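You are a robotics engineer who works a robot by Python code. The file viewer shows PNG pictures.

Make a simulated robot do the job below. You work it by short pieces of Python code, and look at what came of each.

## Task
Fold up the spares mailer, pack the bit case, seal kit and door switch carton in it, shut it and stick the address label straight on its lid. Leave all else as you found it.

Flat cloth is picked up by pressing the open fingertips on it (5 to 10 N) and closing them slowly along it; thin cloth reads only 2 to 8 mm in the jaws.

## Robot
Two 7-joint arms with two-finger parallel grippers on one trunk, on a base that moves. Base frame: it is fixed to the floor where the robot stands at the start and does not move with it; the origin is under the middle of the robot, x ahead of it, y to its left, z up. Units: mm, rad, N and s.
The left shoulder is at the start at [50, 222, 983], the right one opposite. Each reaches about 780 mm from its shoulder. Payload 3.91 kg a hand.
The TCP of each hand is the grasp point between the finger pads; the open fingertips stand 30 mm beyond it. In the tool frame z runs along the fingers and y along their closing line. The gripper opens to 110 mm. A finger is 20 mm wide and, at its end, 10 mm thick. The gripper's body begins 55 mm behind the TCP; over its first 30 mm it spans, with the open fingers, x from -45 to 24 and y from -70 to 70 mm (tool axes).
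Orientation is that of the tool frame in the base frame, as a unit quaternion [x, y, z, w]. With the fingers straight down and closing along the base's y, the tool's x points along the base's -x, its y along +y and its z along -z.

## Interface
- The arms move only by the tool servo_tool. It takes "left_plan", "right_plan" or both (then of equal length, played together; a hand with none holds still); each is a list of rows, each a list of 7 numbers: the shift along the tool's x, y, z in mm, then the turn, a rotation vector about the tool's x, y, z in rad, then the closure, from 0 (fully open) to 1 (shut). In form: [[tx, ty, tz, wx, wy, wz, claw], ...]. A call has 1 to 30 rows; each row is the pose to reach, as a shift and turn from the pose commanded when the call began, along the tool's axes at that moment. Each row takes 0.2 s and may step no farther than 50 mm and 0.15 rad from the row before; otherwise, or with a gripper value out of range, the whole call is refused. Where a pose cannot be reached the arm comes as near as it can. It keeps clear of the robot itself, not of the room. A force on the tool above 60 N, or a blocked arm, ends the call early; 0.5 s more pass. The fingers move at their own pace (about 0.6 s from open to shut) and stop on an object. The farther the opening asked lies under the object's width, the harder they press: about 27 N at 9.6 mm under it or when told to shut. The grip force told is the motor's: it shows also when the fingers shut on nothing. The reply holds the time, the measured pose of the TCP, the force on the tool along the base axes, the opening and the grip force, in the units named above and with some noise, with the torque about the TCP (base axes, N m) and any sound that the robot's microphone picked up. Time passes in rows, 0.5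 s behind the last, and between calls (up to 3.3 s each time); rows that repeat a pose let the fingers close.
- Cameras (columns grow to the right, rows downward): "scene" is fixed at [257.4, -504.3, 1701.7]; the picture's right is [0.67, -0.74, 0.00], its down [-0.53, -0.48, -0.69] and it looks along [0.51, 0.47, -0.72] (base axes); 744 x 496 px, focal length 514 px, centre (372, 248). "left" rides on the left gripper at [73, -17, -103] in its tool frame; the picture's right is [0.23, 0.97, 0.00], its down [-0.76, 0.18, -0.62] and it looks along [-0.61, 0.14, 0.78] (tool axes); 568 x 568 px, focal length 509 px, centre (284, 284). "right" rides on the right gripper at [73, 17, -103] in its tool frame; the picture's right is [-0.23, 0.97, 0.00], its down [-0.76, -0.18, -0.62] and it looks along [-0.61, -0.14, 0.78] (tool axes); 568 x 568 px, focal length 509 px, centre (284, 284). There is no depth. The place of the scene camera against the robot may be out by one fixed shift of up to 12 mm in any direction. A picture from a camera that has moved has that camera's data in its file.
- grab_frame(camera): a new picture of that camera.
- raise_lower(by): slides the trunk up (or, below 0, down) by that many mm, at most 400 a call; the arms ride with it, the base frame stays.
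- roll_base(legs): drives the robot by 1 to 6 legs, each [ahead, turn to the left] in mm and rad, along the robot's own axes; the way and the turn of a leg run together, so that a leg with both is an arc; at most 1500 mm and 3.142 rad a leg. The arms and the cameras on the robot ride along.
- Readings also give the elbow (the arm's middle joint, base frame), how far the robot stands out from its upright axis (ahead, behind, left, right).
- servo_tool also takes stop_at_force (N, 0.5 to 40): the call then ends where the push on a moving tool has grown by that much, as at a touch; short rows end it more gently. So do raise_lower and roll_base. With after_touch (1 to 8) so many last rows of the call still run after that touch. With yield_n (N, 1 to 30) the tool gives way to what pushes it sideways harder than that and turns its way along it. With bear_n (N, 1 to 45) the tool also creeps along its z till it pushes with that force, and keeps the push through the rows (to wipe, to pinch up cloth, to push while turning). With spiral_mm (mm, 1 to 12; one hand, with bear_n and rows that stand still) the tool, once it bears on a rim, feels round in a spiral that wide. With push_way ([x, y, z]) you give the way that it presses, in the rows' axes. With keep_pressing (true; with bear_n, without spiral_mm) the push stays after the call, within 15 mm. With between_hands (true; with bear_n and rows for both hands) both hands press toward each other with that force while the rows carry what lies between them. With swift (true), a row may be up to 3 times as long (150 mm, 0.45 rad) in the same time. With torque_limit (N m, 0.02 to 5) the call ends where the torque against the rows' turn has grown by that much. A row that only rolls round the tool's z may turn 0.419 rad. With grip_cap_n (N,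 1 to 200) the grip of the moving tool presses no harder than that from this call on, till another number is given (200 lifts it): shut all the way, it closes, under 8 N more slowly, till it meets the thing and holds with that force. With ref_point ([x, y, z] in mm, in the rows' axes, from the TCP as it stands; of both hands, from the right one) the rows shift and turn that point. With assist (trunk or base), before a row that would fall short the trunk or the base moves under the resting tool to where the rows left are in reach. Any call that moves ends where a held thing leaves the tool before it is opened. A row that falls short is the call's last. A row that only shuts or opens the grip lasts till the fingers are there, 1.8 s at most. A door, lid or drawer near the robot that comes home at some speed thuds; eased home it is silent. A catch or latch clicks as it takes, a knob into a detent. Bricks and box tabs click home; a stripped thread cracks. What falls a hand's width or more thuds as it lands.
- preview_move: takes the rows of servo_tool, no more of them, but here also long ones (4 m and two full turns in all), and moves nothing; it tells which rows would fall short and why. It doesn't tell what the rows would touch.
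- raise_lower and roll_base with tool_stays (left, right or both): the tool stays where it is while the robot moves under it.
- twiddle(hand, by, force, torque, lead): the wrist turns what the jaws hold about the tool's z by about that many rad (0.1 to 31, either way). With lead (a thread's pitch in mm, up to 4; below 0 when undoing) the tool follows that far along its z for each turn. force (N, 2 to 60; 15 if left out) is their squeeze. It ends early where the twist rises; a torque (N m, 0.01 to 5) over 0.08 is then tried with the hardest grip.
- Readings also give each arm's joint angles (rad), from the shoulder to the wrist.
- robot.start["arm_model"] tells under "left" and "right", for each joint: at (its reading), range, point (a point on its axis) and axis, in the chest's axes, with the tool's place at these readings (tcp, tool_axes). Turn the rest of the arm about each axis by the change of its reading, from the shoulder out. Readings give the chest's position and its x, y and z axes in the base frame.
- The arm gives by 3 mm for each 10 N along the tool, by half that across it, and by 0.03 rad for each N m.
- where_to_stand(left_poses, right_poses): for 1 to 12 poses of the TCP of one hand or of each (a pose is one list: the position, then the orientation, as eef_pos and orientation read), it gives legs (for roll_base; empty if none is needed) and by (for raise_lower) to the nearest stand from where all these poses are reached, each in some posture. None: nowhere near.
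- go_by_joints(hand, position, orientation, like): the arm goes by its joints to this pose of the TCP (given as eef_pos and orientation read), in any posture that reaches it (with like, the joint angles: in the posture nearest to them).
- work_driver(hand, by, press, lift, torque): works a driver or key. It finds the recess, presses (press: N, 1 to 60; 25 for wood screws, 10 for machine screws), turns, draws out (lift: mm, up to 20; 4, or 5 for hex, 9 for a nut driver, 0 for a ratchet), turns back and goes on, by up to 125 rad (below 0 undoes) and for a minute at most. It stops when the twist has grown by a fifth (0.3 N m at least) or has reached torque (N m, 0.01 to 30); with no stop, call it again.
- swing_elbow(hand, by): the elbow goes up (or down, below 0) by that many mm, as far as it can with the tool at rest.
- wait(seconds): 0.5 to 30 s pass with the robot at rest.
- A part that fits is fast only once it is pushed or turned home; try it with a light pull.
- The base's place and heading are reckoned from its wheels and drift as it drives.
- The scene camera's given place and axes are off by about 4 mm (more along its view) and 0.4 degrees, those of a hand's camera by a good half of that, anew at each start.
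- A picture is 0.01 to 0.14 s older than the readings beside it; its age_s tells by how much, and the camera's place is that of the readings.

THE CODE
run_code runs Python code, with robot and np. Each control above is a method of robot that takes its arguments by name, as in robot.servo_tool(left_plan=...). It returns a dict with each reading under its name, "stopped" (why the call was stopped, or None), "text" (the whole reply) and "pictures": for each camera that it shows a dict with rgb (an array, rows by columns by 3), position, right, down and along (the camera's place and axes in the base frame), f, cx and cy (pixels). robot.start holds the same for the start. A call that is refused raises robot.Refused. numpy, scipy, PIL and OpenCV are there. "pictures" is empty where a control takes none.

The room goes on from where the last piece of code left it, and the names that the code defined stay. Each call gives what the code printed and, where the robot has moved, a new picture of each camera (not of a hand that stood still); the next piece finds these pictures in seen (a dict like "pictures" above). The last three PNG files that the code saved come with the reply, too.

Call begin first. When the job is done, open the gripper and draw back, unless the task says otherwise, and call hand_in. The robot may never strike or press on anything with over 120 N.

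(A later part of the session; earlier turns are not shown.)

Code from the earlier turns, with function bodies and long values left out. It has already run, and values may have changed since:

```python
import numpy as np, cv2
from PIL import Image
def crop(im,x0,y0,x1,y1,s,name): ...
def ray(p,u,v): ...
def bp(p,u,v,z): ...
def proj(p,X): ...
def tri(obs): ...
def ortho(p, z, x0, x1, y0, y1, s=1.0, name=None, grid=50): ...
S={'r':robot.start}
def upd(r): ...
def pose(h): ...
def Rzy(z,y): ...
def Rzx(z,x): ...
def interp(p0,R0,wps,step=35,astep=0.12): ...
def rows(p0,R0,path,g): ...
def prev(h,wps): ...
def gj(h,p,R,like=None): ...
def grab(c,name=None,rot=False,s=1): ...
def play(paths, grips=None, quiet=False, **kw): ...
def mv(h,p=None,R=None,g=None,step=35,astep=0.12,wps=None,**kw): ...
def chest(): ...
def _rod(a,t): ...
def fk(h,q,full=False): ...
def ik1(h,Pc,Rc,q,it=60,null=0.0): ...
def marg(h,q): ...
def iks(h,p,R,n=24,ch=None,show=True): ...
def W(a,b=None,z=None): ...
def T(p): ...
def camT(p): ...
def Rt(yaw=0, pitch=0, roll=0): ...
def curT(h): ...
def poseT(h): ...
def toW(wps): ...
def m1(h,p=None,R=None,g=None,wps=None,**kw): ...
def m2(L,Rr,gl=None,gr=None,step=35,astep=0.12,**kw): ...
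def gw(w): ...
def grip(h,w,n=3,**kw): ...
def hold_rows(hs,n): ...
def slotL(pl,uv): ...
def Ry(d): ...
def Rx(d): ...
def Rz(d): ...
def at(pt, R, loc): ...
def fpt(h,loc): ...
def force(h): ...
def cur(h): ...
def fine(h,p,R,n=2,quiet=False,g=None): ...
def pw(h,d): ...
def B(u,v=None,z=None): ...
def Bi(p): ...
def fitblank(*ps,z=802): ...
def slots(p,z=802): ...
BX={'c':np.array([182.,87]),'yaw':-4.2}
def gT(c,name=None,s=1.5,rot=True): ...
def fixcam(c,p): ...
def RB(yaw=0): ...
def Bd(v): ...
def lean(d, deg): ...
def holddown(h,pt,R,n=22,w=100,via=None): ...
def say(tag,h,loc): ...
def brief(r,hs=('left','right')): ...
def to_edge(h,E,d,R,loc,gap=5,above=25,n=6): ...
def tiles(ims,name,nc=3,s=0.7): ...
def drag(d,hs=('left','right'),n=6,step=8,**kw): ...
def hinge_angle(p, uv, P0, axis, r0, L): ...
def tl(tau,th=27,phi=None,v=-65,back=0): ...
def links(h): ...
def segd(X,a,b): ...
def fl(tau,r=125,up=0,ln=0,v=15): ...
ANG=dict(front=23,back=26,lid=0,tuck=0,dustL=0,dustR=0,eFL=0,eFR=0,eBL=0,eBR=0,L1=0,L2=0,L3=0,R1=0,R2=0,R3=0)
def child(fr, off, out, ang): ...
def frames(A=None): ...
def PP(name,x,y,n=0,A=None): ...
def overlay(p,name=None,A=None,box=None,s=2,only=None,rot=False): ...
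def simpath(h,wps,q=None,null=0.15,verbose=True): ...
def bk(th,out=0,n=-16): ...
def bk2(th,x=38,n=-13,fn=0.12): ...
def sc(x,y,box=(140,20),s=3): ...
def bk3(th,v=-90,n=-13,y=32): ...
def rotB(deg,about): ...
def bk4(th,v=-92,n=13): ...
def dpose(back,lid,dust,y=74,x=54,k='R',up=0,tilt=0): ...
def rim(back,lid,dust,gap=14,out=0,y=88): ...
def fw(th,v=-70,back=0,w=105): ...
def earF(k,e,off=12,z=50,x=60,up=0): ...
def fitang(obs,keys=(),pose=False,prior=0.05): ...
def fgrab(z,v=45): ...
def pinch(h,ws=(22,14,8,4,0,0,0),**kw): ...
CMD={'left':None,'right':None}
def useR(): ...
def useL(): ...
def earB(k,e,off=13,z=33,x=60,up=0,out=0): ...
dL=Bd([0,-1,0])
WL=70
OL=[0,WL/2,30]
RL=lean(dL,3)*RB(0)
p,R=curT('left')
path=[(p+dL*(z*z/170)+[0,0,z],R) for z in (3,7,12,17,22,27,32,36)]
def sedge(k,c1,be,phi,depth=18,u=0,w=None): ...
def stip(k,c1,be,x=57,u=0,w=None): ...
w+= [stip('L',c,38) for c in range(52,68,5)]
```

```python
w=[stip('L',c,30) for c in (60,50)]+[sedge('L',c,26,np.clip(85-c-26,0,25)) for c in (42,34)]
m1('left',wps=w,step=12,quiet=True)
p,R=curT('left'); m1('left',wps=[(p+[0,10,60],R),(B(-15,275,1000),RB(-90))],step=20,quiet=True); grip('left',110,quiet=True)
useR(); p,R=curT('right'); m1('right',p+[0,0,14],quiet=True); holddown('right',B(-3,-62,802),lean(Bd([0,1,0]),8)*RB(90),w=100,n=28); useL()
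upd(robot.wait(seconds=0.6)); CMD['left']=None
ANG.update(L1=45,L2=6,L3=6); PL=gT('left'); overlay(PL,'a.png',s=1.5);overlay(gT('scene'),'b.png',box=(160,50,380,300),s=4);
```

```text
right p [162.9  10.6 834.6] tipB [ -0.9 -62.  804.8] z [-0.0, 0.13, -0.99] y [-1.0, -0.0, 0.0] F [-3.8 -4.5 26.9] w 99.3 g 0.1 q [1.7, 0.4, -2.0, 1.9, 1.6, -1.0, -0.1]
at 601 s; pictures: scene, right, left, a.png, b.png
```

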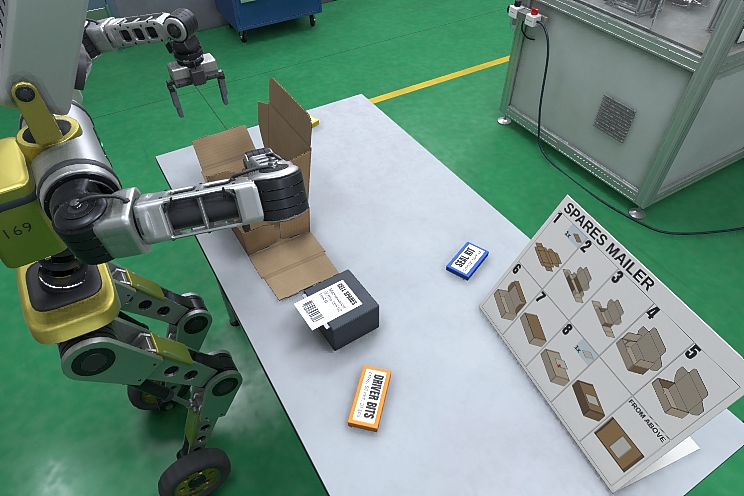

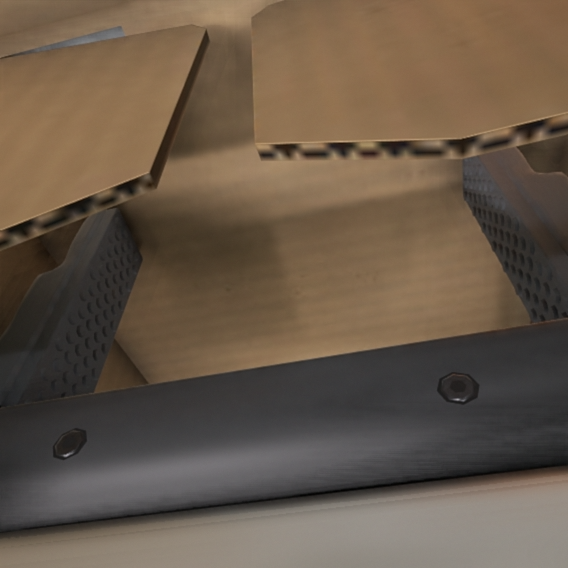

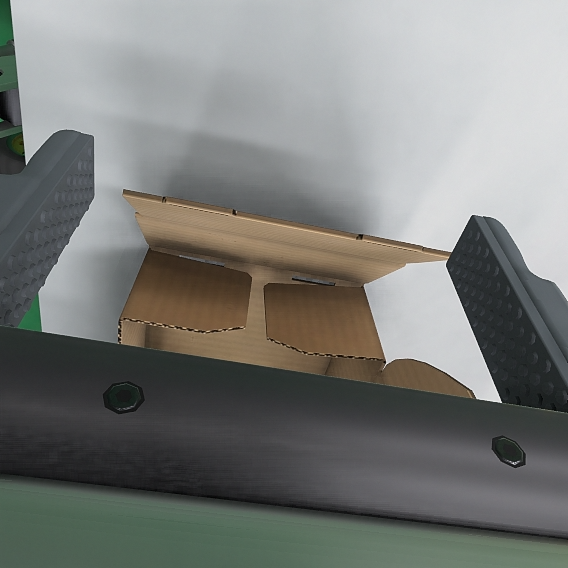

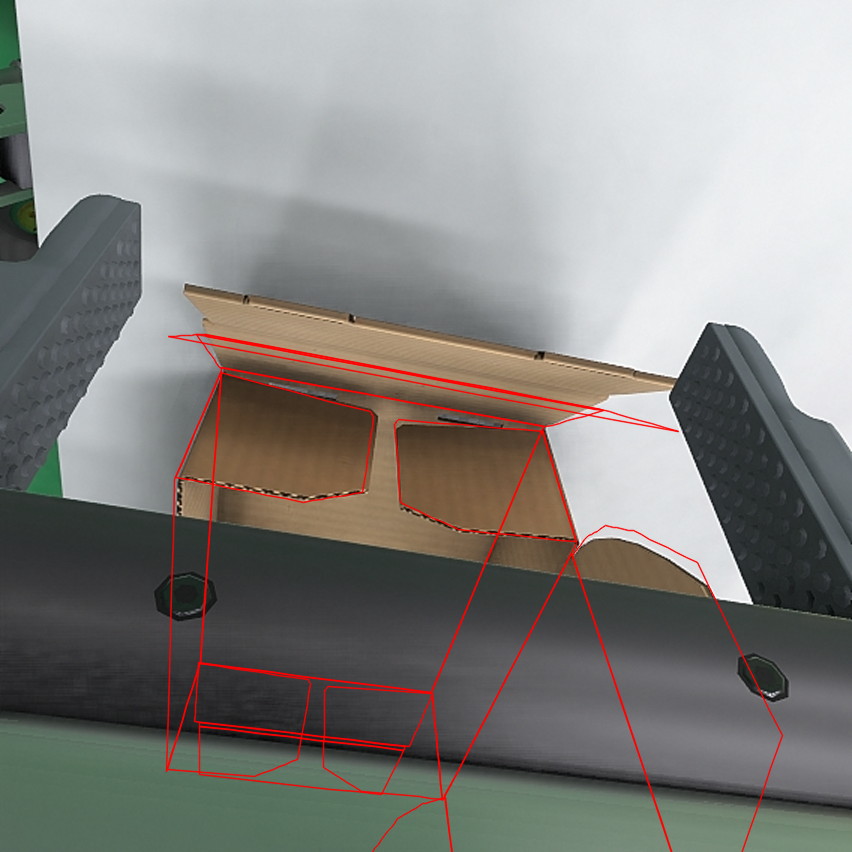

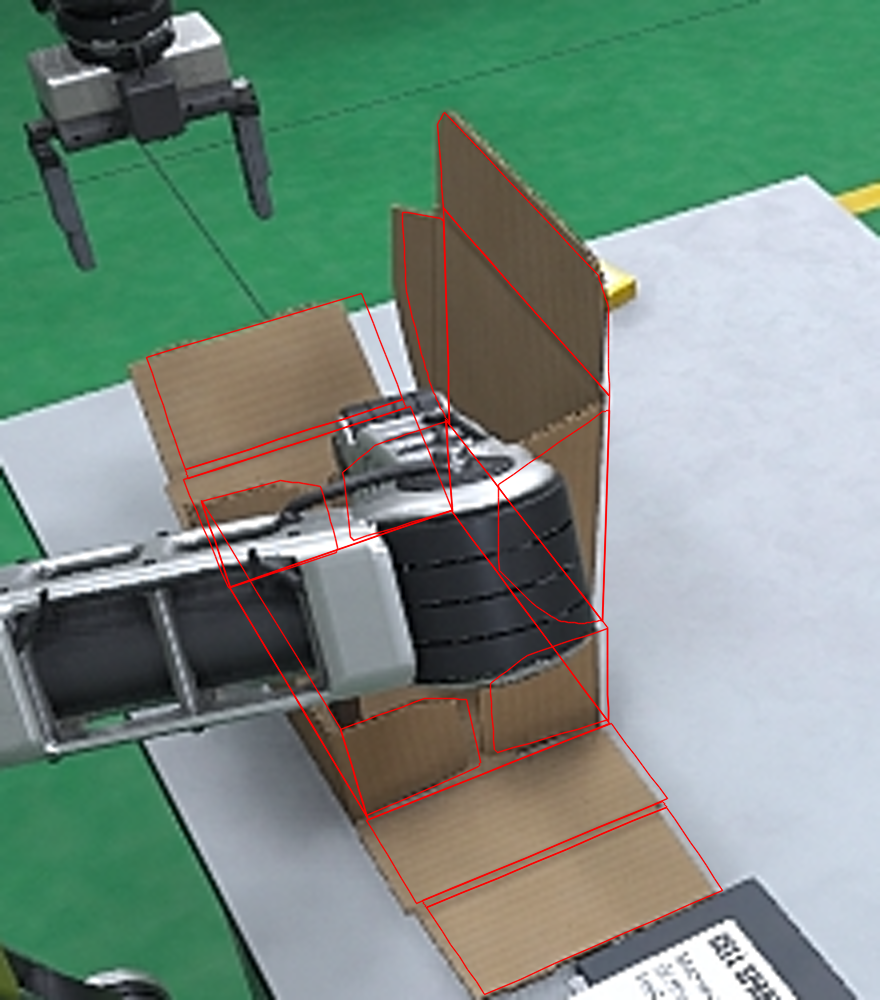

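```python
U0=-10
def spush(k,c1,be,x=None,u=None,out=0,ln=None):
    s=1 if k=='L' else -1; g=c1+be; u=U0 if u is None else u
    b2=min(be/2,90); A={k+'1':c1,k+'2':b2,k+'3':be-b2}; R0=RB(-90*s)
    if g<85:
        p,R=at(PP(k+'3',75,u,-1.5,A),lean(Bd([0,-s,0]),min(30,85-g))*R0,[-10,0,13])
    else:
        xl=np.interp(g,[175,185],[-10,10])
        if x is None: x=np.interp(g,[85,140,175,185,215],[58,60,70,52,62])
        if ln is None: ln=np.interp(g,[215,260],[0,9])
        p,R=at(PP(k+'3',x,u,-1.5,A),lean(Bd([0,s,0]),ln)*R0,[xl,0,30])
    return p+Bd([0,s*out,0]),R
w0=[spush('L',39,12,out=30),spush('L',39,12,out=12)]
w1=[spush('L',c,np.interp(c,[39,50],[12,26])) for c in range(39,91,6)]+[spush('L',90,b) for b in range(28,91,7)]
simpath('left',w0+w1)
m1('left',wps=[(w0[0][0]+[0,0,50],w0[0][1])]+w0,g=gw(60),step=20,quiet=True); fine('left',*w0[1],n=1)
m1('left',wps=w1[:10]+[w1[9]]*2,step=9,astep=0.08)
overlay(gT('left'),'a.png',A={'L1':90,'L2':14,'L3':14},s=1.5)
m1('left',wps=w1[10:]+[w1[-1]]*4,step=9,astep=0.08)
A={'L1':90,'L2':45,'L3':45}; overlay(gT('left'),'b.png',A=A,s=1.5); overlay(gT('scene'),'c.png',A=A,box=(160,50,380,300),s=4,only=['L1','L3']);
```

```text
sim left err 0.0 margin 0.42 [1.76, 0.56, -1.83, 1.98, 1.66, -1.37, -0.19] elbowB [ -84.1  334.9 1168.4]
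left p [156.3 347.3 917.6] tipB [ -8.5 249.7 891.6] z [0.0, -0.5, -0.87] y [1.0, 0.01, -0.0] F [ 0.6 -0.3  0. ] w 59.7 g 0.1 q [1.3, 1.4, -1.4, 1.9, 2.0, -1.3, -1.2]
left p [155.6 192.  968.5] tipB [ -9.6 109.5 938.5] z [0.0, -0.0, -1.0] y [1.0, 0.0, 0.0] F [0.4 0.4 0.3] w 59.7 g 0.0 q [1.5, 0.7, -1.4, 2.0, 1.6, -1.7, -0.3]
left p [155.  145.9 922.5] tipB [-10.3  63.4 892.5] z [0.0, -0.0, -1.0] y [1.0, 0.0, 0.0] F [0.2 0.7 1.2] w 59.6 g 0.1 q [1.5, 0.6, -1.5, 2.0, 1.5, -1.6, -0.2]
at 612 s; pictures: scene, left, a.png, b.png, c.png
```

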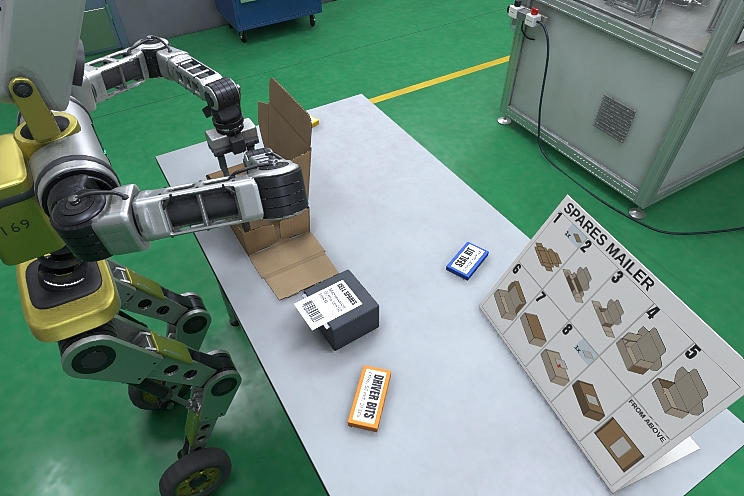

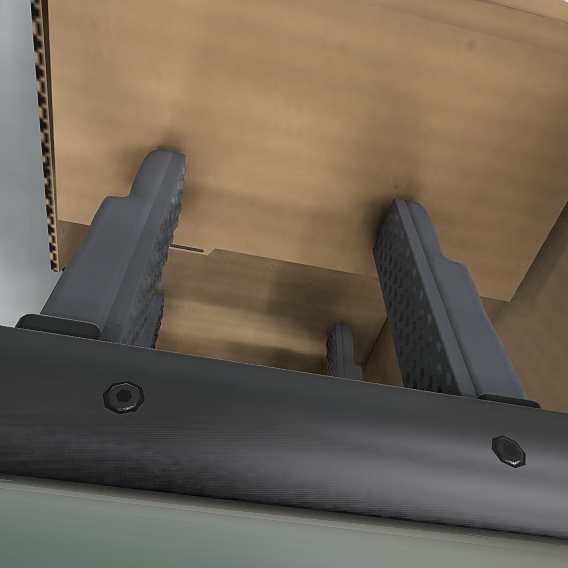

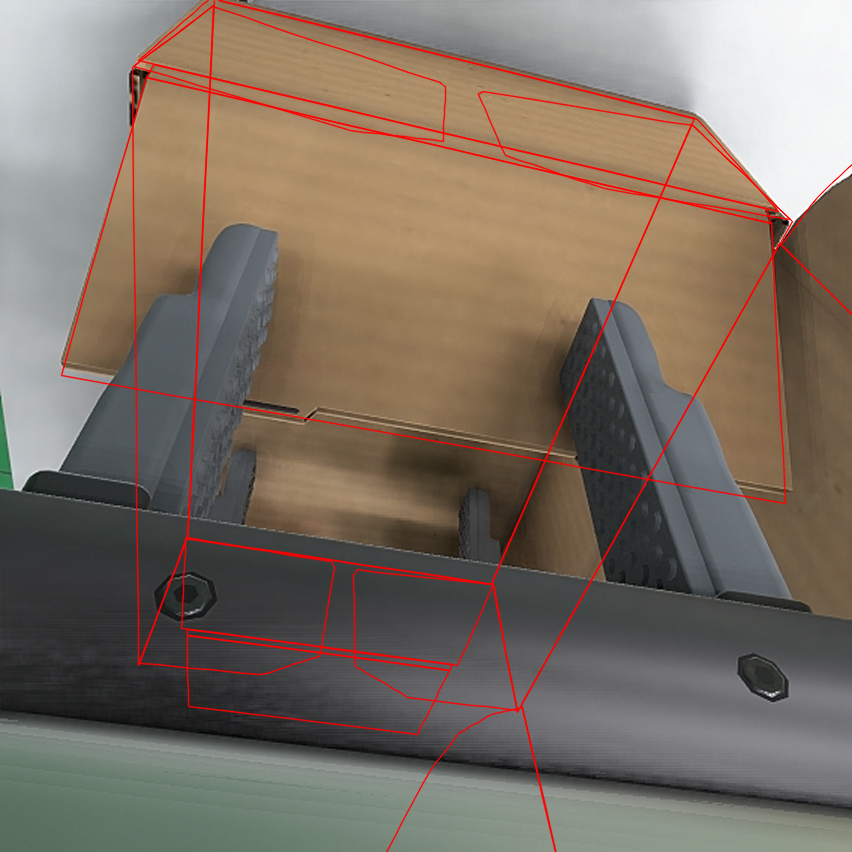

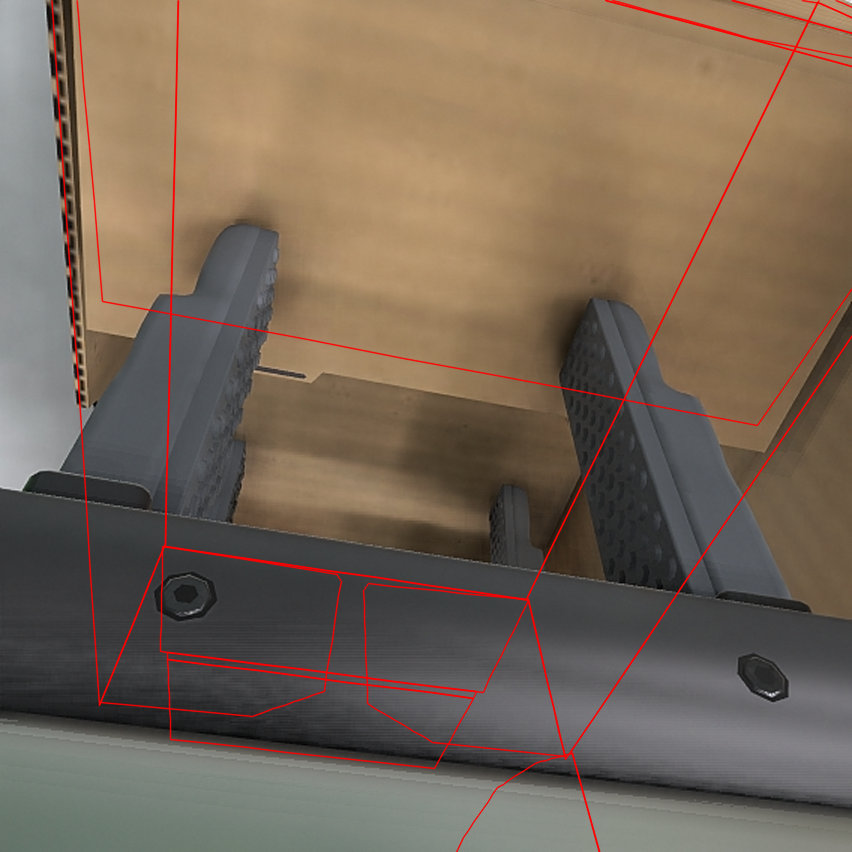

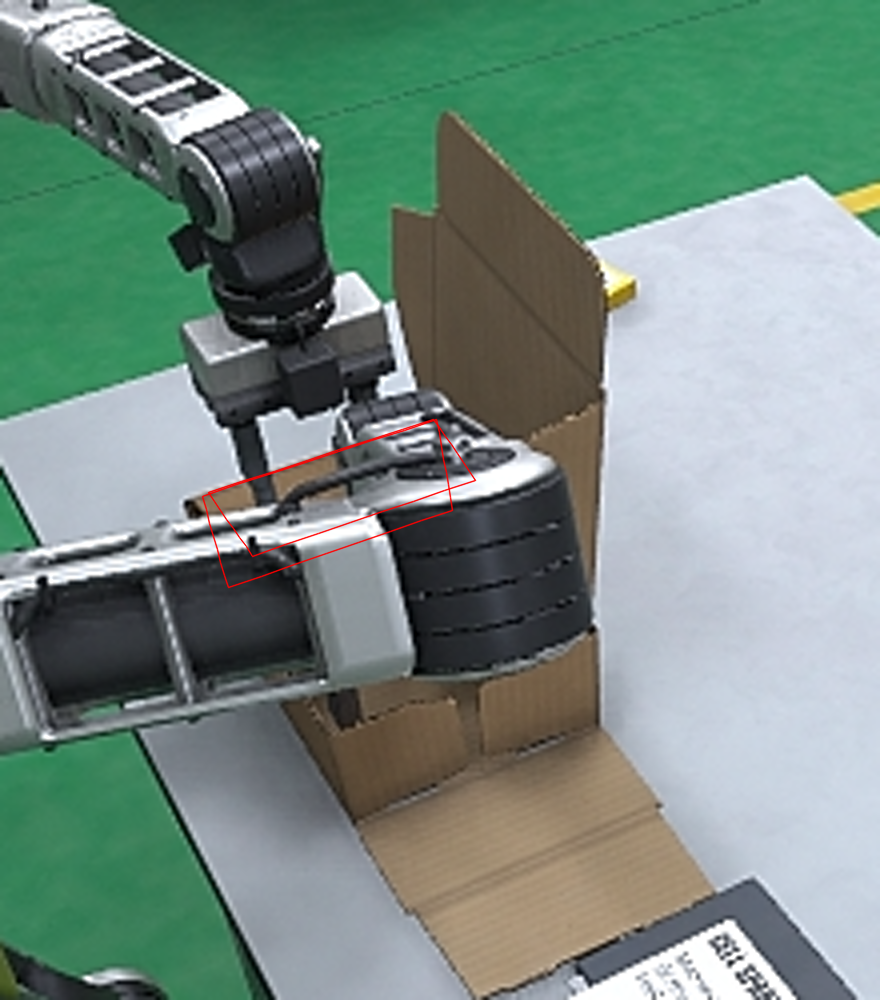

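```python
w2=[spush('L',90,b) for b in range(88,126,6)]
m1('left',wps=w2+[w2[-1]]*3,step=7,astep=0.08)
overlay(gT('left'),'a.png',A={'L1':90,'L2':62,'L3':62},s=1.5)
if np.linalg.norm(force('left'))<8:
    w3=[spush('L',90,b) for b in range(130,161,6)]
    m1('left',wps=w3+[w3[-1]]*3,step=6,astep=0.08)
    A={'L1':90,'L2':80,'L3':80}; overlay(gT('left'),'b.png',A=A,s=1.5); overlay(gT('scene'),'c.png',A=A,box=(160,50,380,300),s=4,only=['L1','L3']);
```

```text
left p [154.8 140.7 878.8] tipB [-10.6  58.2 848.8] z [0.0, -0.0, -1.0] y [1.0, 0.0, 0.0] F [ 0.1 -0.7  1.7] w 59.6 g 0.1 q [1.4, 0.6, -1.6, 2.0, 1.4, -1.5, -0.2]
left p [155.7 166.  850.5] tipB [ -9.6  87.1 820.7] z [0.0, 0.12, -0.99] y [1.0, 0.0, 0.0] F [ 0.6 -2.6 -0.1] w 59.7 g 0.1 q [1.3, 0.6, -1.6, 1.9, 1.3, -1.6, -0.2]
at 618 s; pictures: scene, left, a.png, b.png, c.png
```

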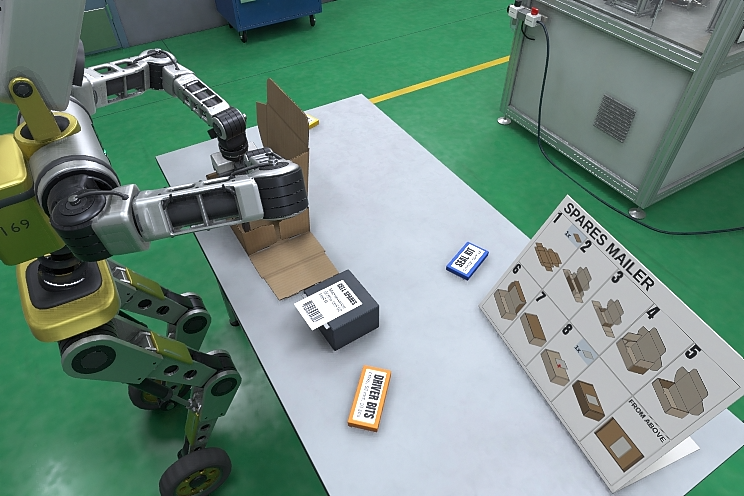

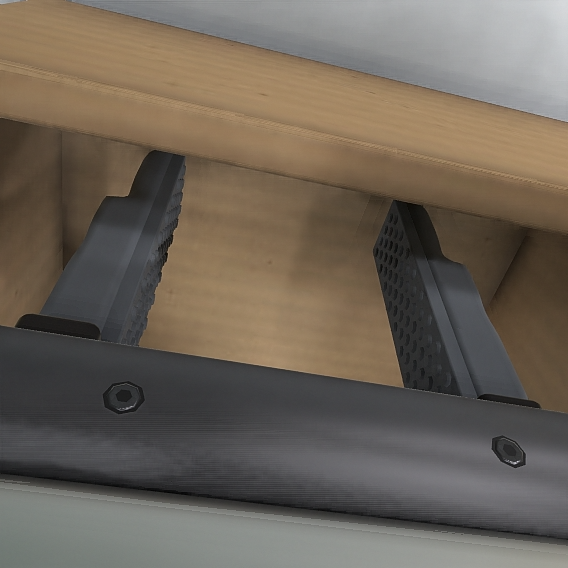

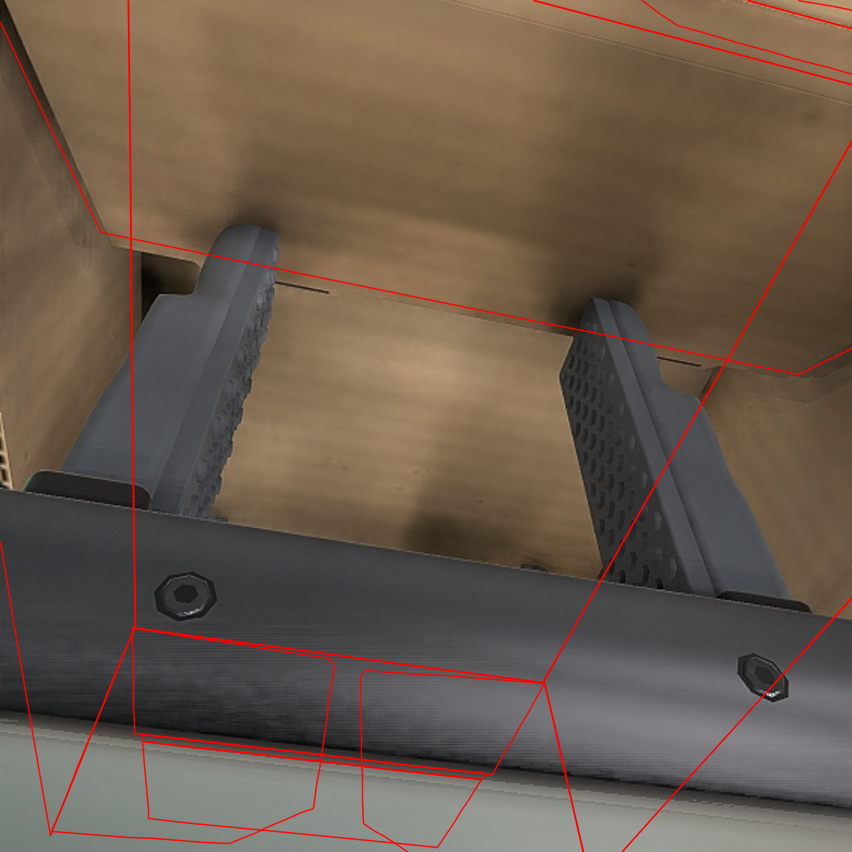

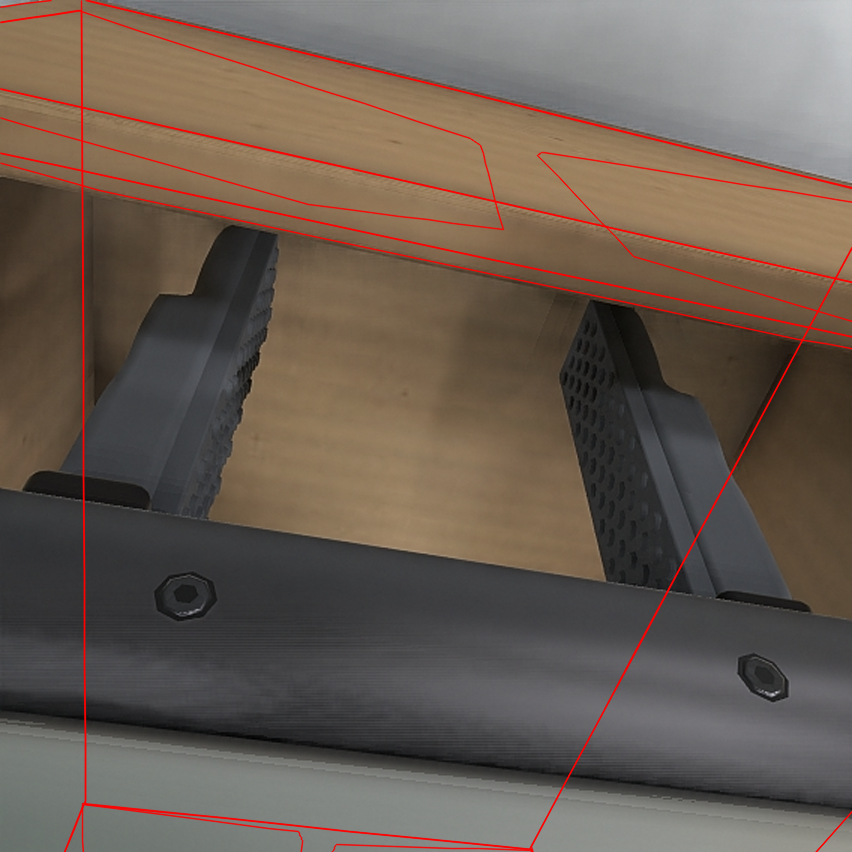

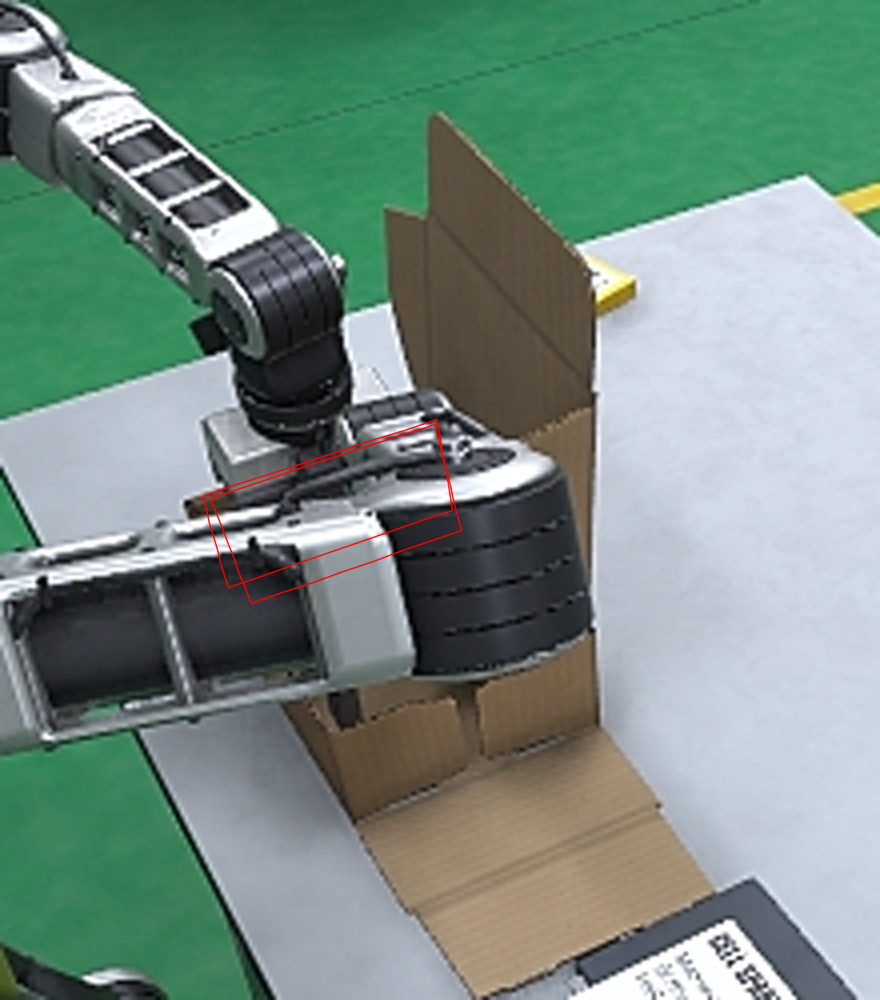

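```python
import inspect
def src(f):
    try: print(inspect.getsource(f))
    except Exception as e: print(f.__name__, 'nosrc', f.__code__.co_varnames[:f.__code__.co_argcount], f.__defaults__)
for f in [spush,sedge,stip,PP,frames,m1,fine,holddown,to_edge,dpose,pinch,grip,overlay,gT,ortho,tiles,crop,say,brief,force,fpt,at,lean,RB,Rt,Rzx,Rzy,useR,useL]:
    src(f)
print(ANG,BX)
```

```text
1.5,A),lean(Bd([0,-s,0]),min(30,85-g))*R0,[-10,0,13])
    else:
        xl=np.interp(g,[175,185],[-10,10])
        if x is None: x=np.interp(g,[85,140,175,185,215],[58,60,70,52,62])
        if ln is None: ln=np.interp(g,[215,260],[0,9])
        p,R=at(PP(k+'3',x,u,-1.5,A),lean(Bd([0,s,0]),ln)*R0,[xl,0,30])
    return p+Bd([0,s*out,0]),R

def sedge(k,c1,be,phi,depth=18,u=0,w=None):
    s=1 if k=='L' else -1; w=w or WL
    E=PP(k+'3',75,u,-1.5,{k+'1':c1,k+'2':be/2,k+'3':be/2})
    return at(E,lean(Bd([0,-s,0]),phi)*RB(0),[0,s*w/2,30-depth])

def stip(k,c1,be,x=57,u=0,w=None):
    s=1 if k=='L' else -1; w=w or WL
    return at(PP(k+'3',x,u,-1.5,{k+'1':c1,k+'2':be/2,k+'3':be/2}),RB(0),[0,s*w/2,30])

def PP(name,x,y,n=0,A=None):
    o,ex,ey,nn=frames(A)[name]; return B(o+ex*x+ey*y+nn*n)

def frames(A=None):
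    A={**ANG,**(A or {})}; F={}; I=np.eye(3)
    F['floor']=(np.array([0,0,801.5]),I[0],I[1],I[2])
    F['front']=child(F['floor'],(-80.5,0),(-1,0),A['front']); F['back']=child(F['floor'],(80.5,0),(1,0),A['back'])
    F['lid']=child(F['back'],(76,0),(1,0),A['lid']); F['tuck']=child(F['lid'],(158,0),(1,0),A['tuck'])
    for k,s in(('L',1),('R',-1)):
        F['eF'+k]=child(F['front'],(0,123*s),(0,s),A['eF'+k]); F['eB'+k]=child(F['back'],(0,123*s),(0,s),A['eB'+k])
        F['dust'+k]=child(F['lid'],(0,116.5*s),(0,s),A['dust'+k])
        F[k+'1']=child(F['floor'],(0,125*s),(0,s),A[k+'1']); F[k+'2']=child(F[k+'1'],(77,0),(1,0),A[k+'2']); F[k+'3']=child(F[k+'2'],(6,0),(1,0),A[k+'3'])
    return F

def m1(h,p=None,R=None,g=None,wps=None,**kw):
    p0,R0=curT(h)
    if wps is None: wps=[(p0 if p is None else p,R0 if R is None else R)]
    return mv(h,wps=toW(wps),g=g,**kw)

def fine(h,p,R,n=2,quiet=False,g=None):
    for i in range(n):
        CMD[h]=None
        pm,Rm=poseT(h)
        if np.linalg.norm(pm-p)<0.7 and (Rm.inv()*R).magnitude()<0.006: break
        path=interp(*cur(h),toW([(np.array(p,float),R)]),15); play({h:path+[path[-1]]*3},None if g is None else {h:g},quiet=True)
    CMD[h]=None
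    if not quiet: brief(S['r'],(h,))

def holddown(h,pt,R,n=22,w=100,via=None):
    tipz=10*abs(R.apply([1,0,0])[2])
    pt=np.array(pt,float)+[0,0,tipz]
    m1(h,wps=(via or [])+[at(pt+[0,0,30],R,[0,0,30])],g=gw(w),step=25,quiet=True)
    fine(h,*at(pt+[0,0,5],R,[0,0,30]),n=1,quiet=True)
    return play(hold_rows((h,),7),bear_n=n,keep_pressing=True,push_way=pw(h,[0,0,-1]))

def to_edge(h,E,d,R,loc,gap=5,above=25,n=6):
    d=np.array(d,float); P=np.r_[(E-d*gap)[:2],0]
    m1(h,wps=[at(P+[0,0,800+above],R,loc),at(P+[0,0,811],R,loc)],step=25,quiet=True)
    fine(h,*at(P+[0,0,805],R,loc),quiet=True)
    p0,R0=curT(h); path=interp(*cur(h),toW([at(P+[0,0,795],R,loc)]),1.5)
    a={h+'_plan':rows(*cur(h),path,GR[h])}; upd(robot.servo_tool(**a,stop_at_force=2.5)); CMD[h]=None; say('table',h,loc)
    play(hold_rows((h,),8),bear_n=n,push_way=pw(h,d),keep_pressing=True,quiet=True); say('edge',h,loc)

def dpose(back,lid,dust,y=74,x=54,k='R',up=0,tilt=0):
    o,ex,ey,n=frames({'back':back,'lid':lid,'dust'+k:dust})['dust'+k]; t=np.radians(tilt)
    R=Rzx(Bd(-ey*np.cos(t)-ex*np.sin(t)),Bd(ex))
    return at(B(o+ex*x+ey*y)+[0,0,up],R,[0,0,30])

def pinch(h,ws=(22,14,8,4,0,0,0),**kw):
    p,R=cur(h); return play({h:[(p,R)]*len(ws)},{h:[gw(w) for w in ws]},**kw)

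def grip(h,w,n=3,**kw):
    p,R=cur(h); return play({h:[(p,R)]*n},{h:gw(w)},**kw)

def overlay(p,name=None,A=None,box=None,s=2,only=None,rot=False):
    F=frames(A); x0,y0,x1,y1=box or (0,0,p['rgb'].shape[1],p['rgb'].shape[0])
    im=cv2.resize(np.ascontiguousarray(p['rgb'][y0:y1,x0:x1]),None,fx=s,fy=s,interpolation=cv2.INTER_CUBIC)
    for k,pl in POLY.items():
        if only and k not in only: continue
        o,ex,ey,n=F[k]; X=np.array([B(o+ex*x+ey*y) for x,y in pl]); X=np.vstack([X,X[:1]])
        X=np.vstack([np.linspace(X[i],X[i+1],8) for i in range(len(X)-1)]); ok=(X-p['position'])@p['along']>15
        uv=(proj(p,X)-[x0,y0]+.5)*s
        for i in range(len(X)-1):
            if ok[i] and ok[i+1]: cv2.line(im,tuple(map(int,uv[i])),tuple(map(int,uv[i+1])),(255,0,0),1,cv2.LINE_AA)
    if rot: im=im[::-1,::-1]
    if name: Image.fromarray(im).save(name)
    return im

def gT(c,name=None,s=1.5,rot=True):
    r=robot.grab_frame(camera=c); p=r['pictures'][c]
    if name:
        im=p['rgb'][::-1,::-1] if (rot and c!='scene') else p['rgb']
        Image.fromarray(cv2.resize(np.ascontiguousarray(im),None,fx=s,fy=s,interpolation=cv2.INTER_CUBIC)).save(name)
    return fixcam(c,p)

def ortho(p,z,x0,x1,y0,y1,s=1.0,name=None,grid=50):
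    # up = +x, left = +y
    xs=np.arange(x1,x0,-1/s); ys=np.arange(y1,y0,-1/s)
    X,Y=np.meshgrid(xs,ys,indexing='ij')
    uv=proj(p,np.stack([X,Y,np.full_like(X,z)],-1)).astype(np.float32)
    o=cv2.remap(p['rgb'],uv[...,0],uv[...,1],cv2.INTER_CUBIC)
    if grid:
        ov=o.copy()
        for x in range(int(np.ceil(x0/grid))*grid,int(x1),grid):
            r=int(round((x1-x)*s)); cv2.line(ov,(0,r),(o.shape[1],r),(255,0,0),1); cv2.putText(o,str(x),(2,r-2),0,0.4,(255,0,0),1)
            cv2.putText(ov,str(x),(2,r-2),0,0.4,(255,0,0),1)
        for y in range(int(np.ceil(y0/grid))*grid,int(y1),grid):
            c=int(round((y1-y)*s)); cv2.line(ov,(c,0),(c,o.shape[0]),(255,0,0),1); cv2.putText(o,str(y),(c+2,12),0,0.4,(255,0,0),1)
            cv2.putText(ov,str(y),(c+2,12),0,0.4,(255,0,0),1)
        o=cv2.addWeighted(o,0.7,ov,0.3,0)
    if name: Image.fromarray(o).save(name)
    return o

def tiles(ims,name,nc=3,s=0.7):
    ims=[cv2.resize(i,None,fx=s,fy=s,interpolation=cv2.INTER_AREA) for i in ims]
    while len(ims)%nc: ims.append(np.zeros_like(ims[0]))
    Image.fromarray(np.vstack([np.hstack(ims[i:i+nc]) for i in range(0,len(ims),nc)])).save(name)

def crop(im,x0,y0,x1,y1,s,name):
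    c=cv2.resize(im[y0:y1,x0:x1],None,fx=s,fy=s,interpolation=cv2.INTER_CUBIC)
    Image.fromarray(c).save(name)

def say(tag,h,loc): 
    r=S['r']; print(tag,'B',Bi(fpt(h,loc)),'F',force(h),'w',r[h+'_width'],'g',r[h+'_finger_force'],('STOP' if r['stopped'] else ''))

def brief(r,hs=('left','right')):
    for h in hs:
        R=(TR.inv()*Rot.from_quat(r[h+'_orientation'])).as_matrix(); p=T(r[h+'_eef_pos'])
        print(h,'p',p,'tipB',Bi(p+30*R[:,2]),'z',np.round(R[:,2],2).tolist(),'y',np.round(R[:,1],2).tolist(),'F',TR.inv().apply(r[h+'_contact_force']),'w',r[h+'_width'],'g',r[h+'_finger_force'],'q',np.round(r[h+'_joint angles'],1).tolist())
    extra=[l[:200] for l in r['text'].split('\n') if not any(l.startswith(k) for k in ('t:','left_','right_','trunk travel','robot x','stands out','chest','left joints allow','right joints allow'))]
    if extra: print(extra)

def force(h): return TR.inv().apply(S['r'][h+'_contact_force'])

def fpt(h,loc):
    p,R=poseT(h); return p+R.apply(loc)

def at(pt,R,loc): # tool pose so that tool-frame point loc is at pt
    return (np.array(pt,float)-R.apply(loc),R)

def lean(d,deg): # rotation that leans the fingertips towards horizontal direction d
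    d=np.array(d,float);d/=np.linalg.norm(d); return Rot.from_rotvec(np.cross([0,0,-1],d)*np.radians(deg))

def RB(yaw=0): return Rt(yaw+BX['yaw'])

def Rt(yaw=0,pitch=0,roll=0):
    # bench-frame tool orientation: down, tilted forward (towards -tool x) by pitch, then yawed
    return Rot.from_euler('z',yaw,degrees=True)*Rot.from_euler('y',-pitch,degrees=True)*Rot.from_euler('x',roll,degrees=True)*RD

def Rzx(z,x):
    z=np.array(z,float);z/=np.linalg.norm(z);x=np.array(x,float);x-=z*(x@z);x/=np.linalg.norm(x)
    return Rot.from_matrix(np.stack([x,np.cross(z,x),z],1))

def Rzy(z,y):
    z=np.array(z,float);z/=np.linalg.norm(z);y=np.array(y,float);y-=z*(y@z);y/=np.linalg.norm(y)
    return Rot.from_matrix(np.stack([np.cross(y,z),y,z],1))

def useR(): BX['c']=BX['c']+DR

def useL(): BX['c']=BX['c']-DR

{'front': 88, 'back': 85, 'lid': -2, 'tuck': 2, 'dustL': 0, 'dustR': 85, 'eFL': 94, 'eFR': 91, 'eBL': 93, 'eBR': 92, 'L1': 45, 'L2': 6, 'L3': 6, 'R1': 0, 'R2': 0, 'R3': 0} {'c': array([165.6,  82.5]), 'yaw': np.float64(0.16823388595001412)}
at 618 s; pictures: none, as the robot has not moved
```

```python
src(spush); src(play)
pl=gT('left'); pr=gT('right'); ps=gT('scene')
A={'L1':90,'L2':80,'L3':80}
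overlay(pl,'a.png',A,s=1.5,only=['floor','L1','L3','front','back'])
overlay(pr,'b.png',A,s=1.5,only=['floor','L1','L3','front','back'])
Image.fromarray(cv2.resize(ps['rgb'],None,fx=1.6,fy=1.6,interpolation=cv2.INTER_CUBIC)).save('c.png')
brief(S['r'])
```

```text
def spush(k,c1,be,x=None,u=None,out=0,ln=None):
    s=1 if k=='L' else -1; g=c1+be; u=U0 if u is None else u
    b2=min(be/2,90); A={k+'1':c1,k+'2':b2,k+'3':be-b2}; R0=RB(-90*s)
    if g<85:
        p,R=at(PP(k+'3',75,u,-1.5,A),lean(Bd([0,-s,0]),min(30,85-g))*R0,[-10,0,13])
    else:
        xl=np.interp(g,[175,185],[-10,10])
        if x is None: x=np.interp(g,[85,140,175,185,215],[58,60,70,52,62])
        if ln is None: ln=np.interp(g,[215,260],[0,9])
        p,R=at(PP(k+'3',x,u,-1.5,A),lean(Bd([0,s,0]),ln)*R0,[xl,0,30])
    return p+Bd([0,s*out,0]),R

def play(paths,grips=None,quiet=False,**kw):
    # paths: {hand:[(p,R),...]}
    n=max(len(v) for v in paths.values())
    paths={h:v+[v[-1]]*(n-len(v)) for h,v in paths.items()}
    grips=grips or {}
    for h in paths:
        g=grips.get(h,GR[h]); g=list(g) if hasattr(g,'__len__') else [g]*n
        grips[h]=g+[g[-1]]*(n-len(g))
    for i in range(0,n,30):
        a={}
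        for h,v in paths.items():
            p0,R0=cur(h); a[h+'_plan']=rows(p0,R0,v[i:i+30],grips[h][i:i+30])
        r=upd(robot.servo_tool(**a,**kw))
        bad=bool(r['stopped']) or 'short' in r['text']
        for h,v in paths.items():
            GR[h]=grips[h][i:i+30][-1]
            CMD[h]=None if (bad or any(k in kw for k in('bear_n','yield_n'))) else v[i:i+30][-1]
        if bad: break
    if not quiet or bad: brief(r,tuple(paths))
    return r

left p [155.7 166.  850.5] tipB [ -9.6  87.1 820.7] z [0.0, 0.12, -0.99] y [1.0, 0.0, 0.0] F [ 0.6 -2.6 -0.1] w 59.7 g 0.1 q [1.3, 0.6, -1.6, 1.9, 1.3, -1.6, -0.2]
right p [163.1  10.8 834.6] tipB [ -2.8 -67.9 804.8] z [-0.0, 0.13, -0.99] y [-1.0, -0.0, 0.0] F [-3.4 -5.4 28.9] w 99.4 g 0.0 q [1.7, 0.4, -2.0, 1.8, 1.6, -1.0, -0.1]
at 618 s; pictures: a.png, b.png, c.png
```

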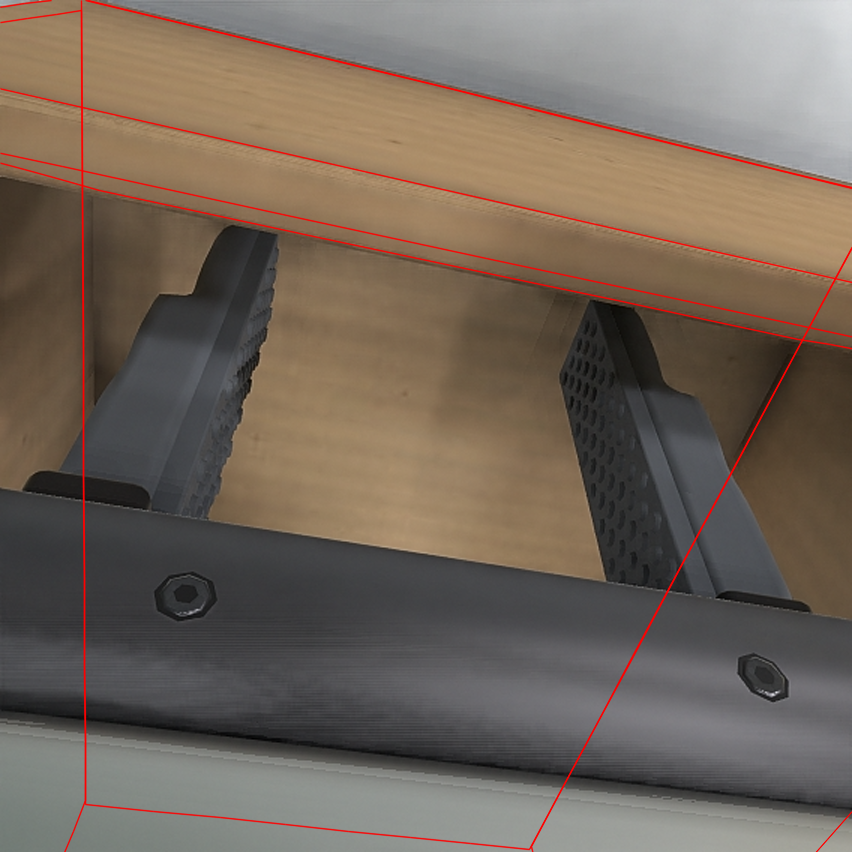

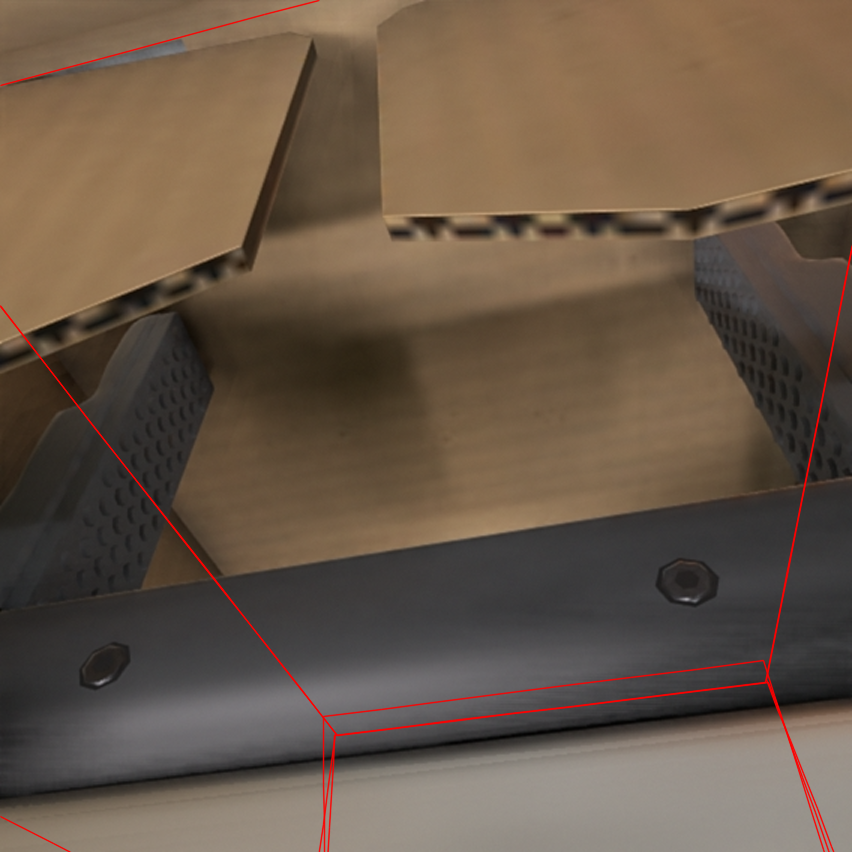

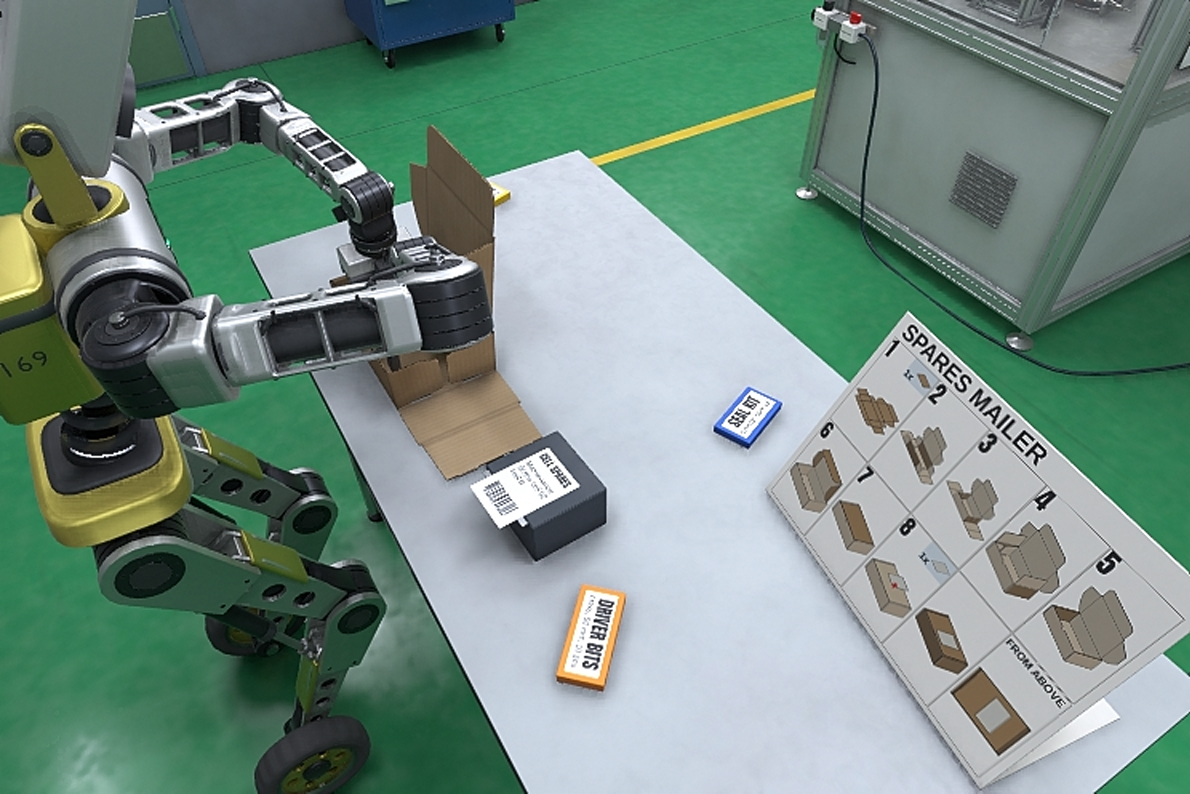

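```python
def extra():
    return [l[:200] for l in S['r']['text'].split('\n') if not any(l.startswith(k) for k in ('t:','left_','right_','trunk travel','robot x','stands out','chest','left joints allow','right joints allow'))]
for b in (164,168,171,174,177,180):
    m1('left',*spush('L',90,b),step=3,quiet=True); say(f'b{b}','left',[10,0,30]); print('   ',extra(),force('right'))
    if abs(force('left')[1])>13: break
pl=gT('left'); overlay(pl,'a.png',{'L1':90,'L2':90,'L3':b-90},s=1.5,only=['floor','L1','L3','front','back'])
```

```text
b164 B [ -8.9  98.2 822.5] F [-0.3 -7.   1.8] w 59.7 g 0.1 
    [] [-2.3 -5.1 28.1]
b168 B [ -8.1 100.6 821.3] F [  0.5 -10.7   3.1] w 59.7 g 0.1 
    [] [-2.4 -1.  27. ]
b171 B [ -9.1 102.  821. ] F [ -0.2 -15.    3.9] w 59.7 g 0.1 
    [] [-0.2  1.1 29.2]
at 620 s; pictures: scene, left, a.png
```

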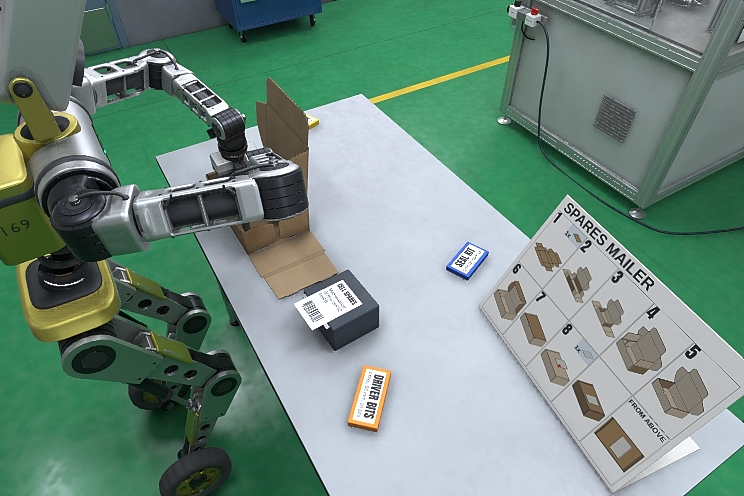

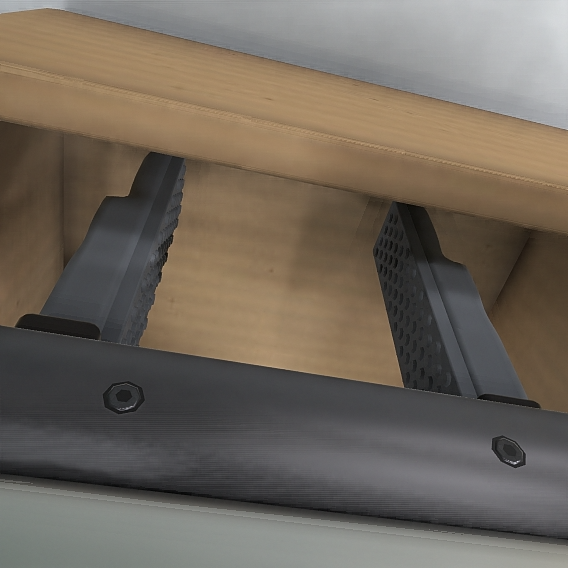

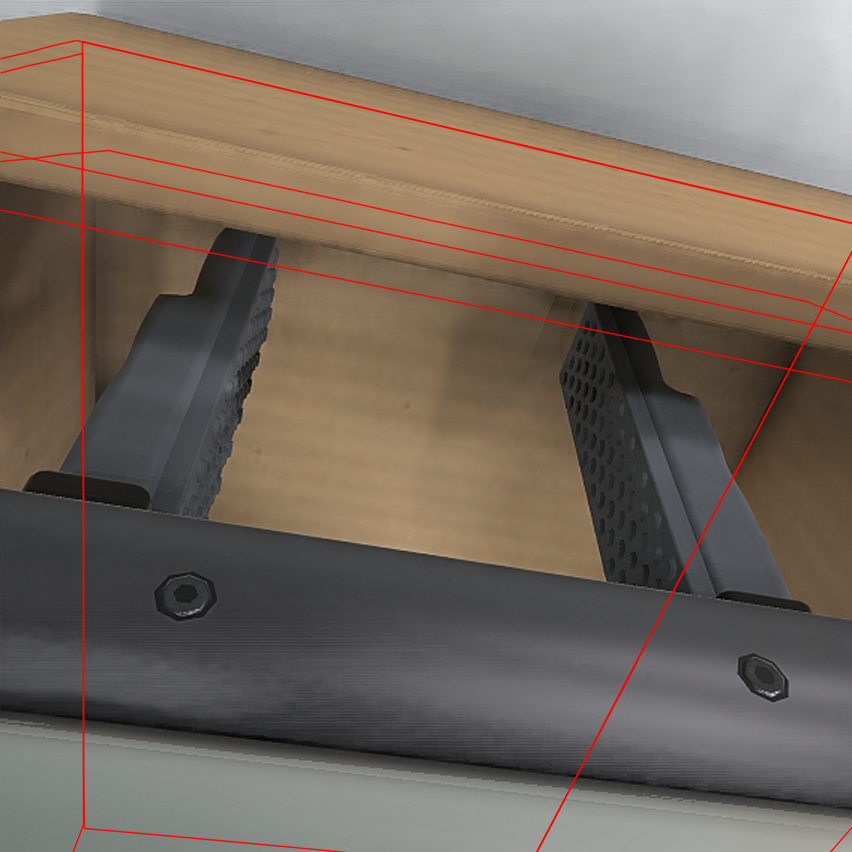

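```python
pr0=pr; pr=gT('right')
upd(robot.wait(seconds=0.5)); brief(S['r'])
print(pr0['position'],pr['position'])
a=ortho(pr0,877,90,240,-70,10,s=5,grid=10); b=ortho(pr,877,90,240,-70,10,s=5,grid=10)
Image.fromarray(np.hstack([a,b])).save('a.png')
Image.fromarray(np.hstack([pr0['rgb'],pr['rgb']])).save('b.png')
```

```text
left p [155.9 170.7 849.3] tipB [ -9.2  92.2 819.6] z [0.01, 0.13, -0.99] y [1.0, -0.0, 0.01] F [  1.3 -15.    5.3] w 59.7 g 0.1 q [1.3, 0.6, -1.6, 1.9, 1.3, -1.6, -0.2]
right p [163.3  13.8 834.7] tipB [ -2.5 -64.5 805. ] z [0.0, 0.14, -0.99] y [-1.0, -0.0, -0.0] F [-0.3  1.4 28.3] w 99.4 g 0.0 q [1.7, 0.4, -2.0, 1.8, 1.6, -1.0, -0.1]
[148.9 -75.3 923.6] [149.  -74.8 924.4]
at 621 s; pictures: scene, a.png, b.png
```

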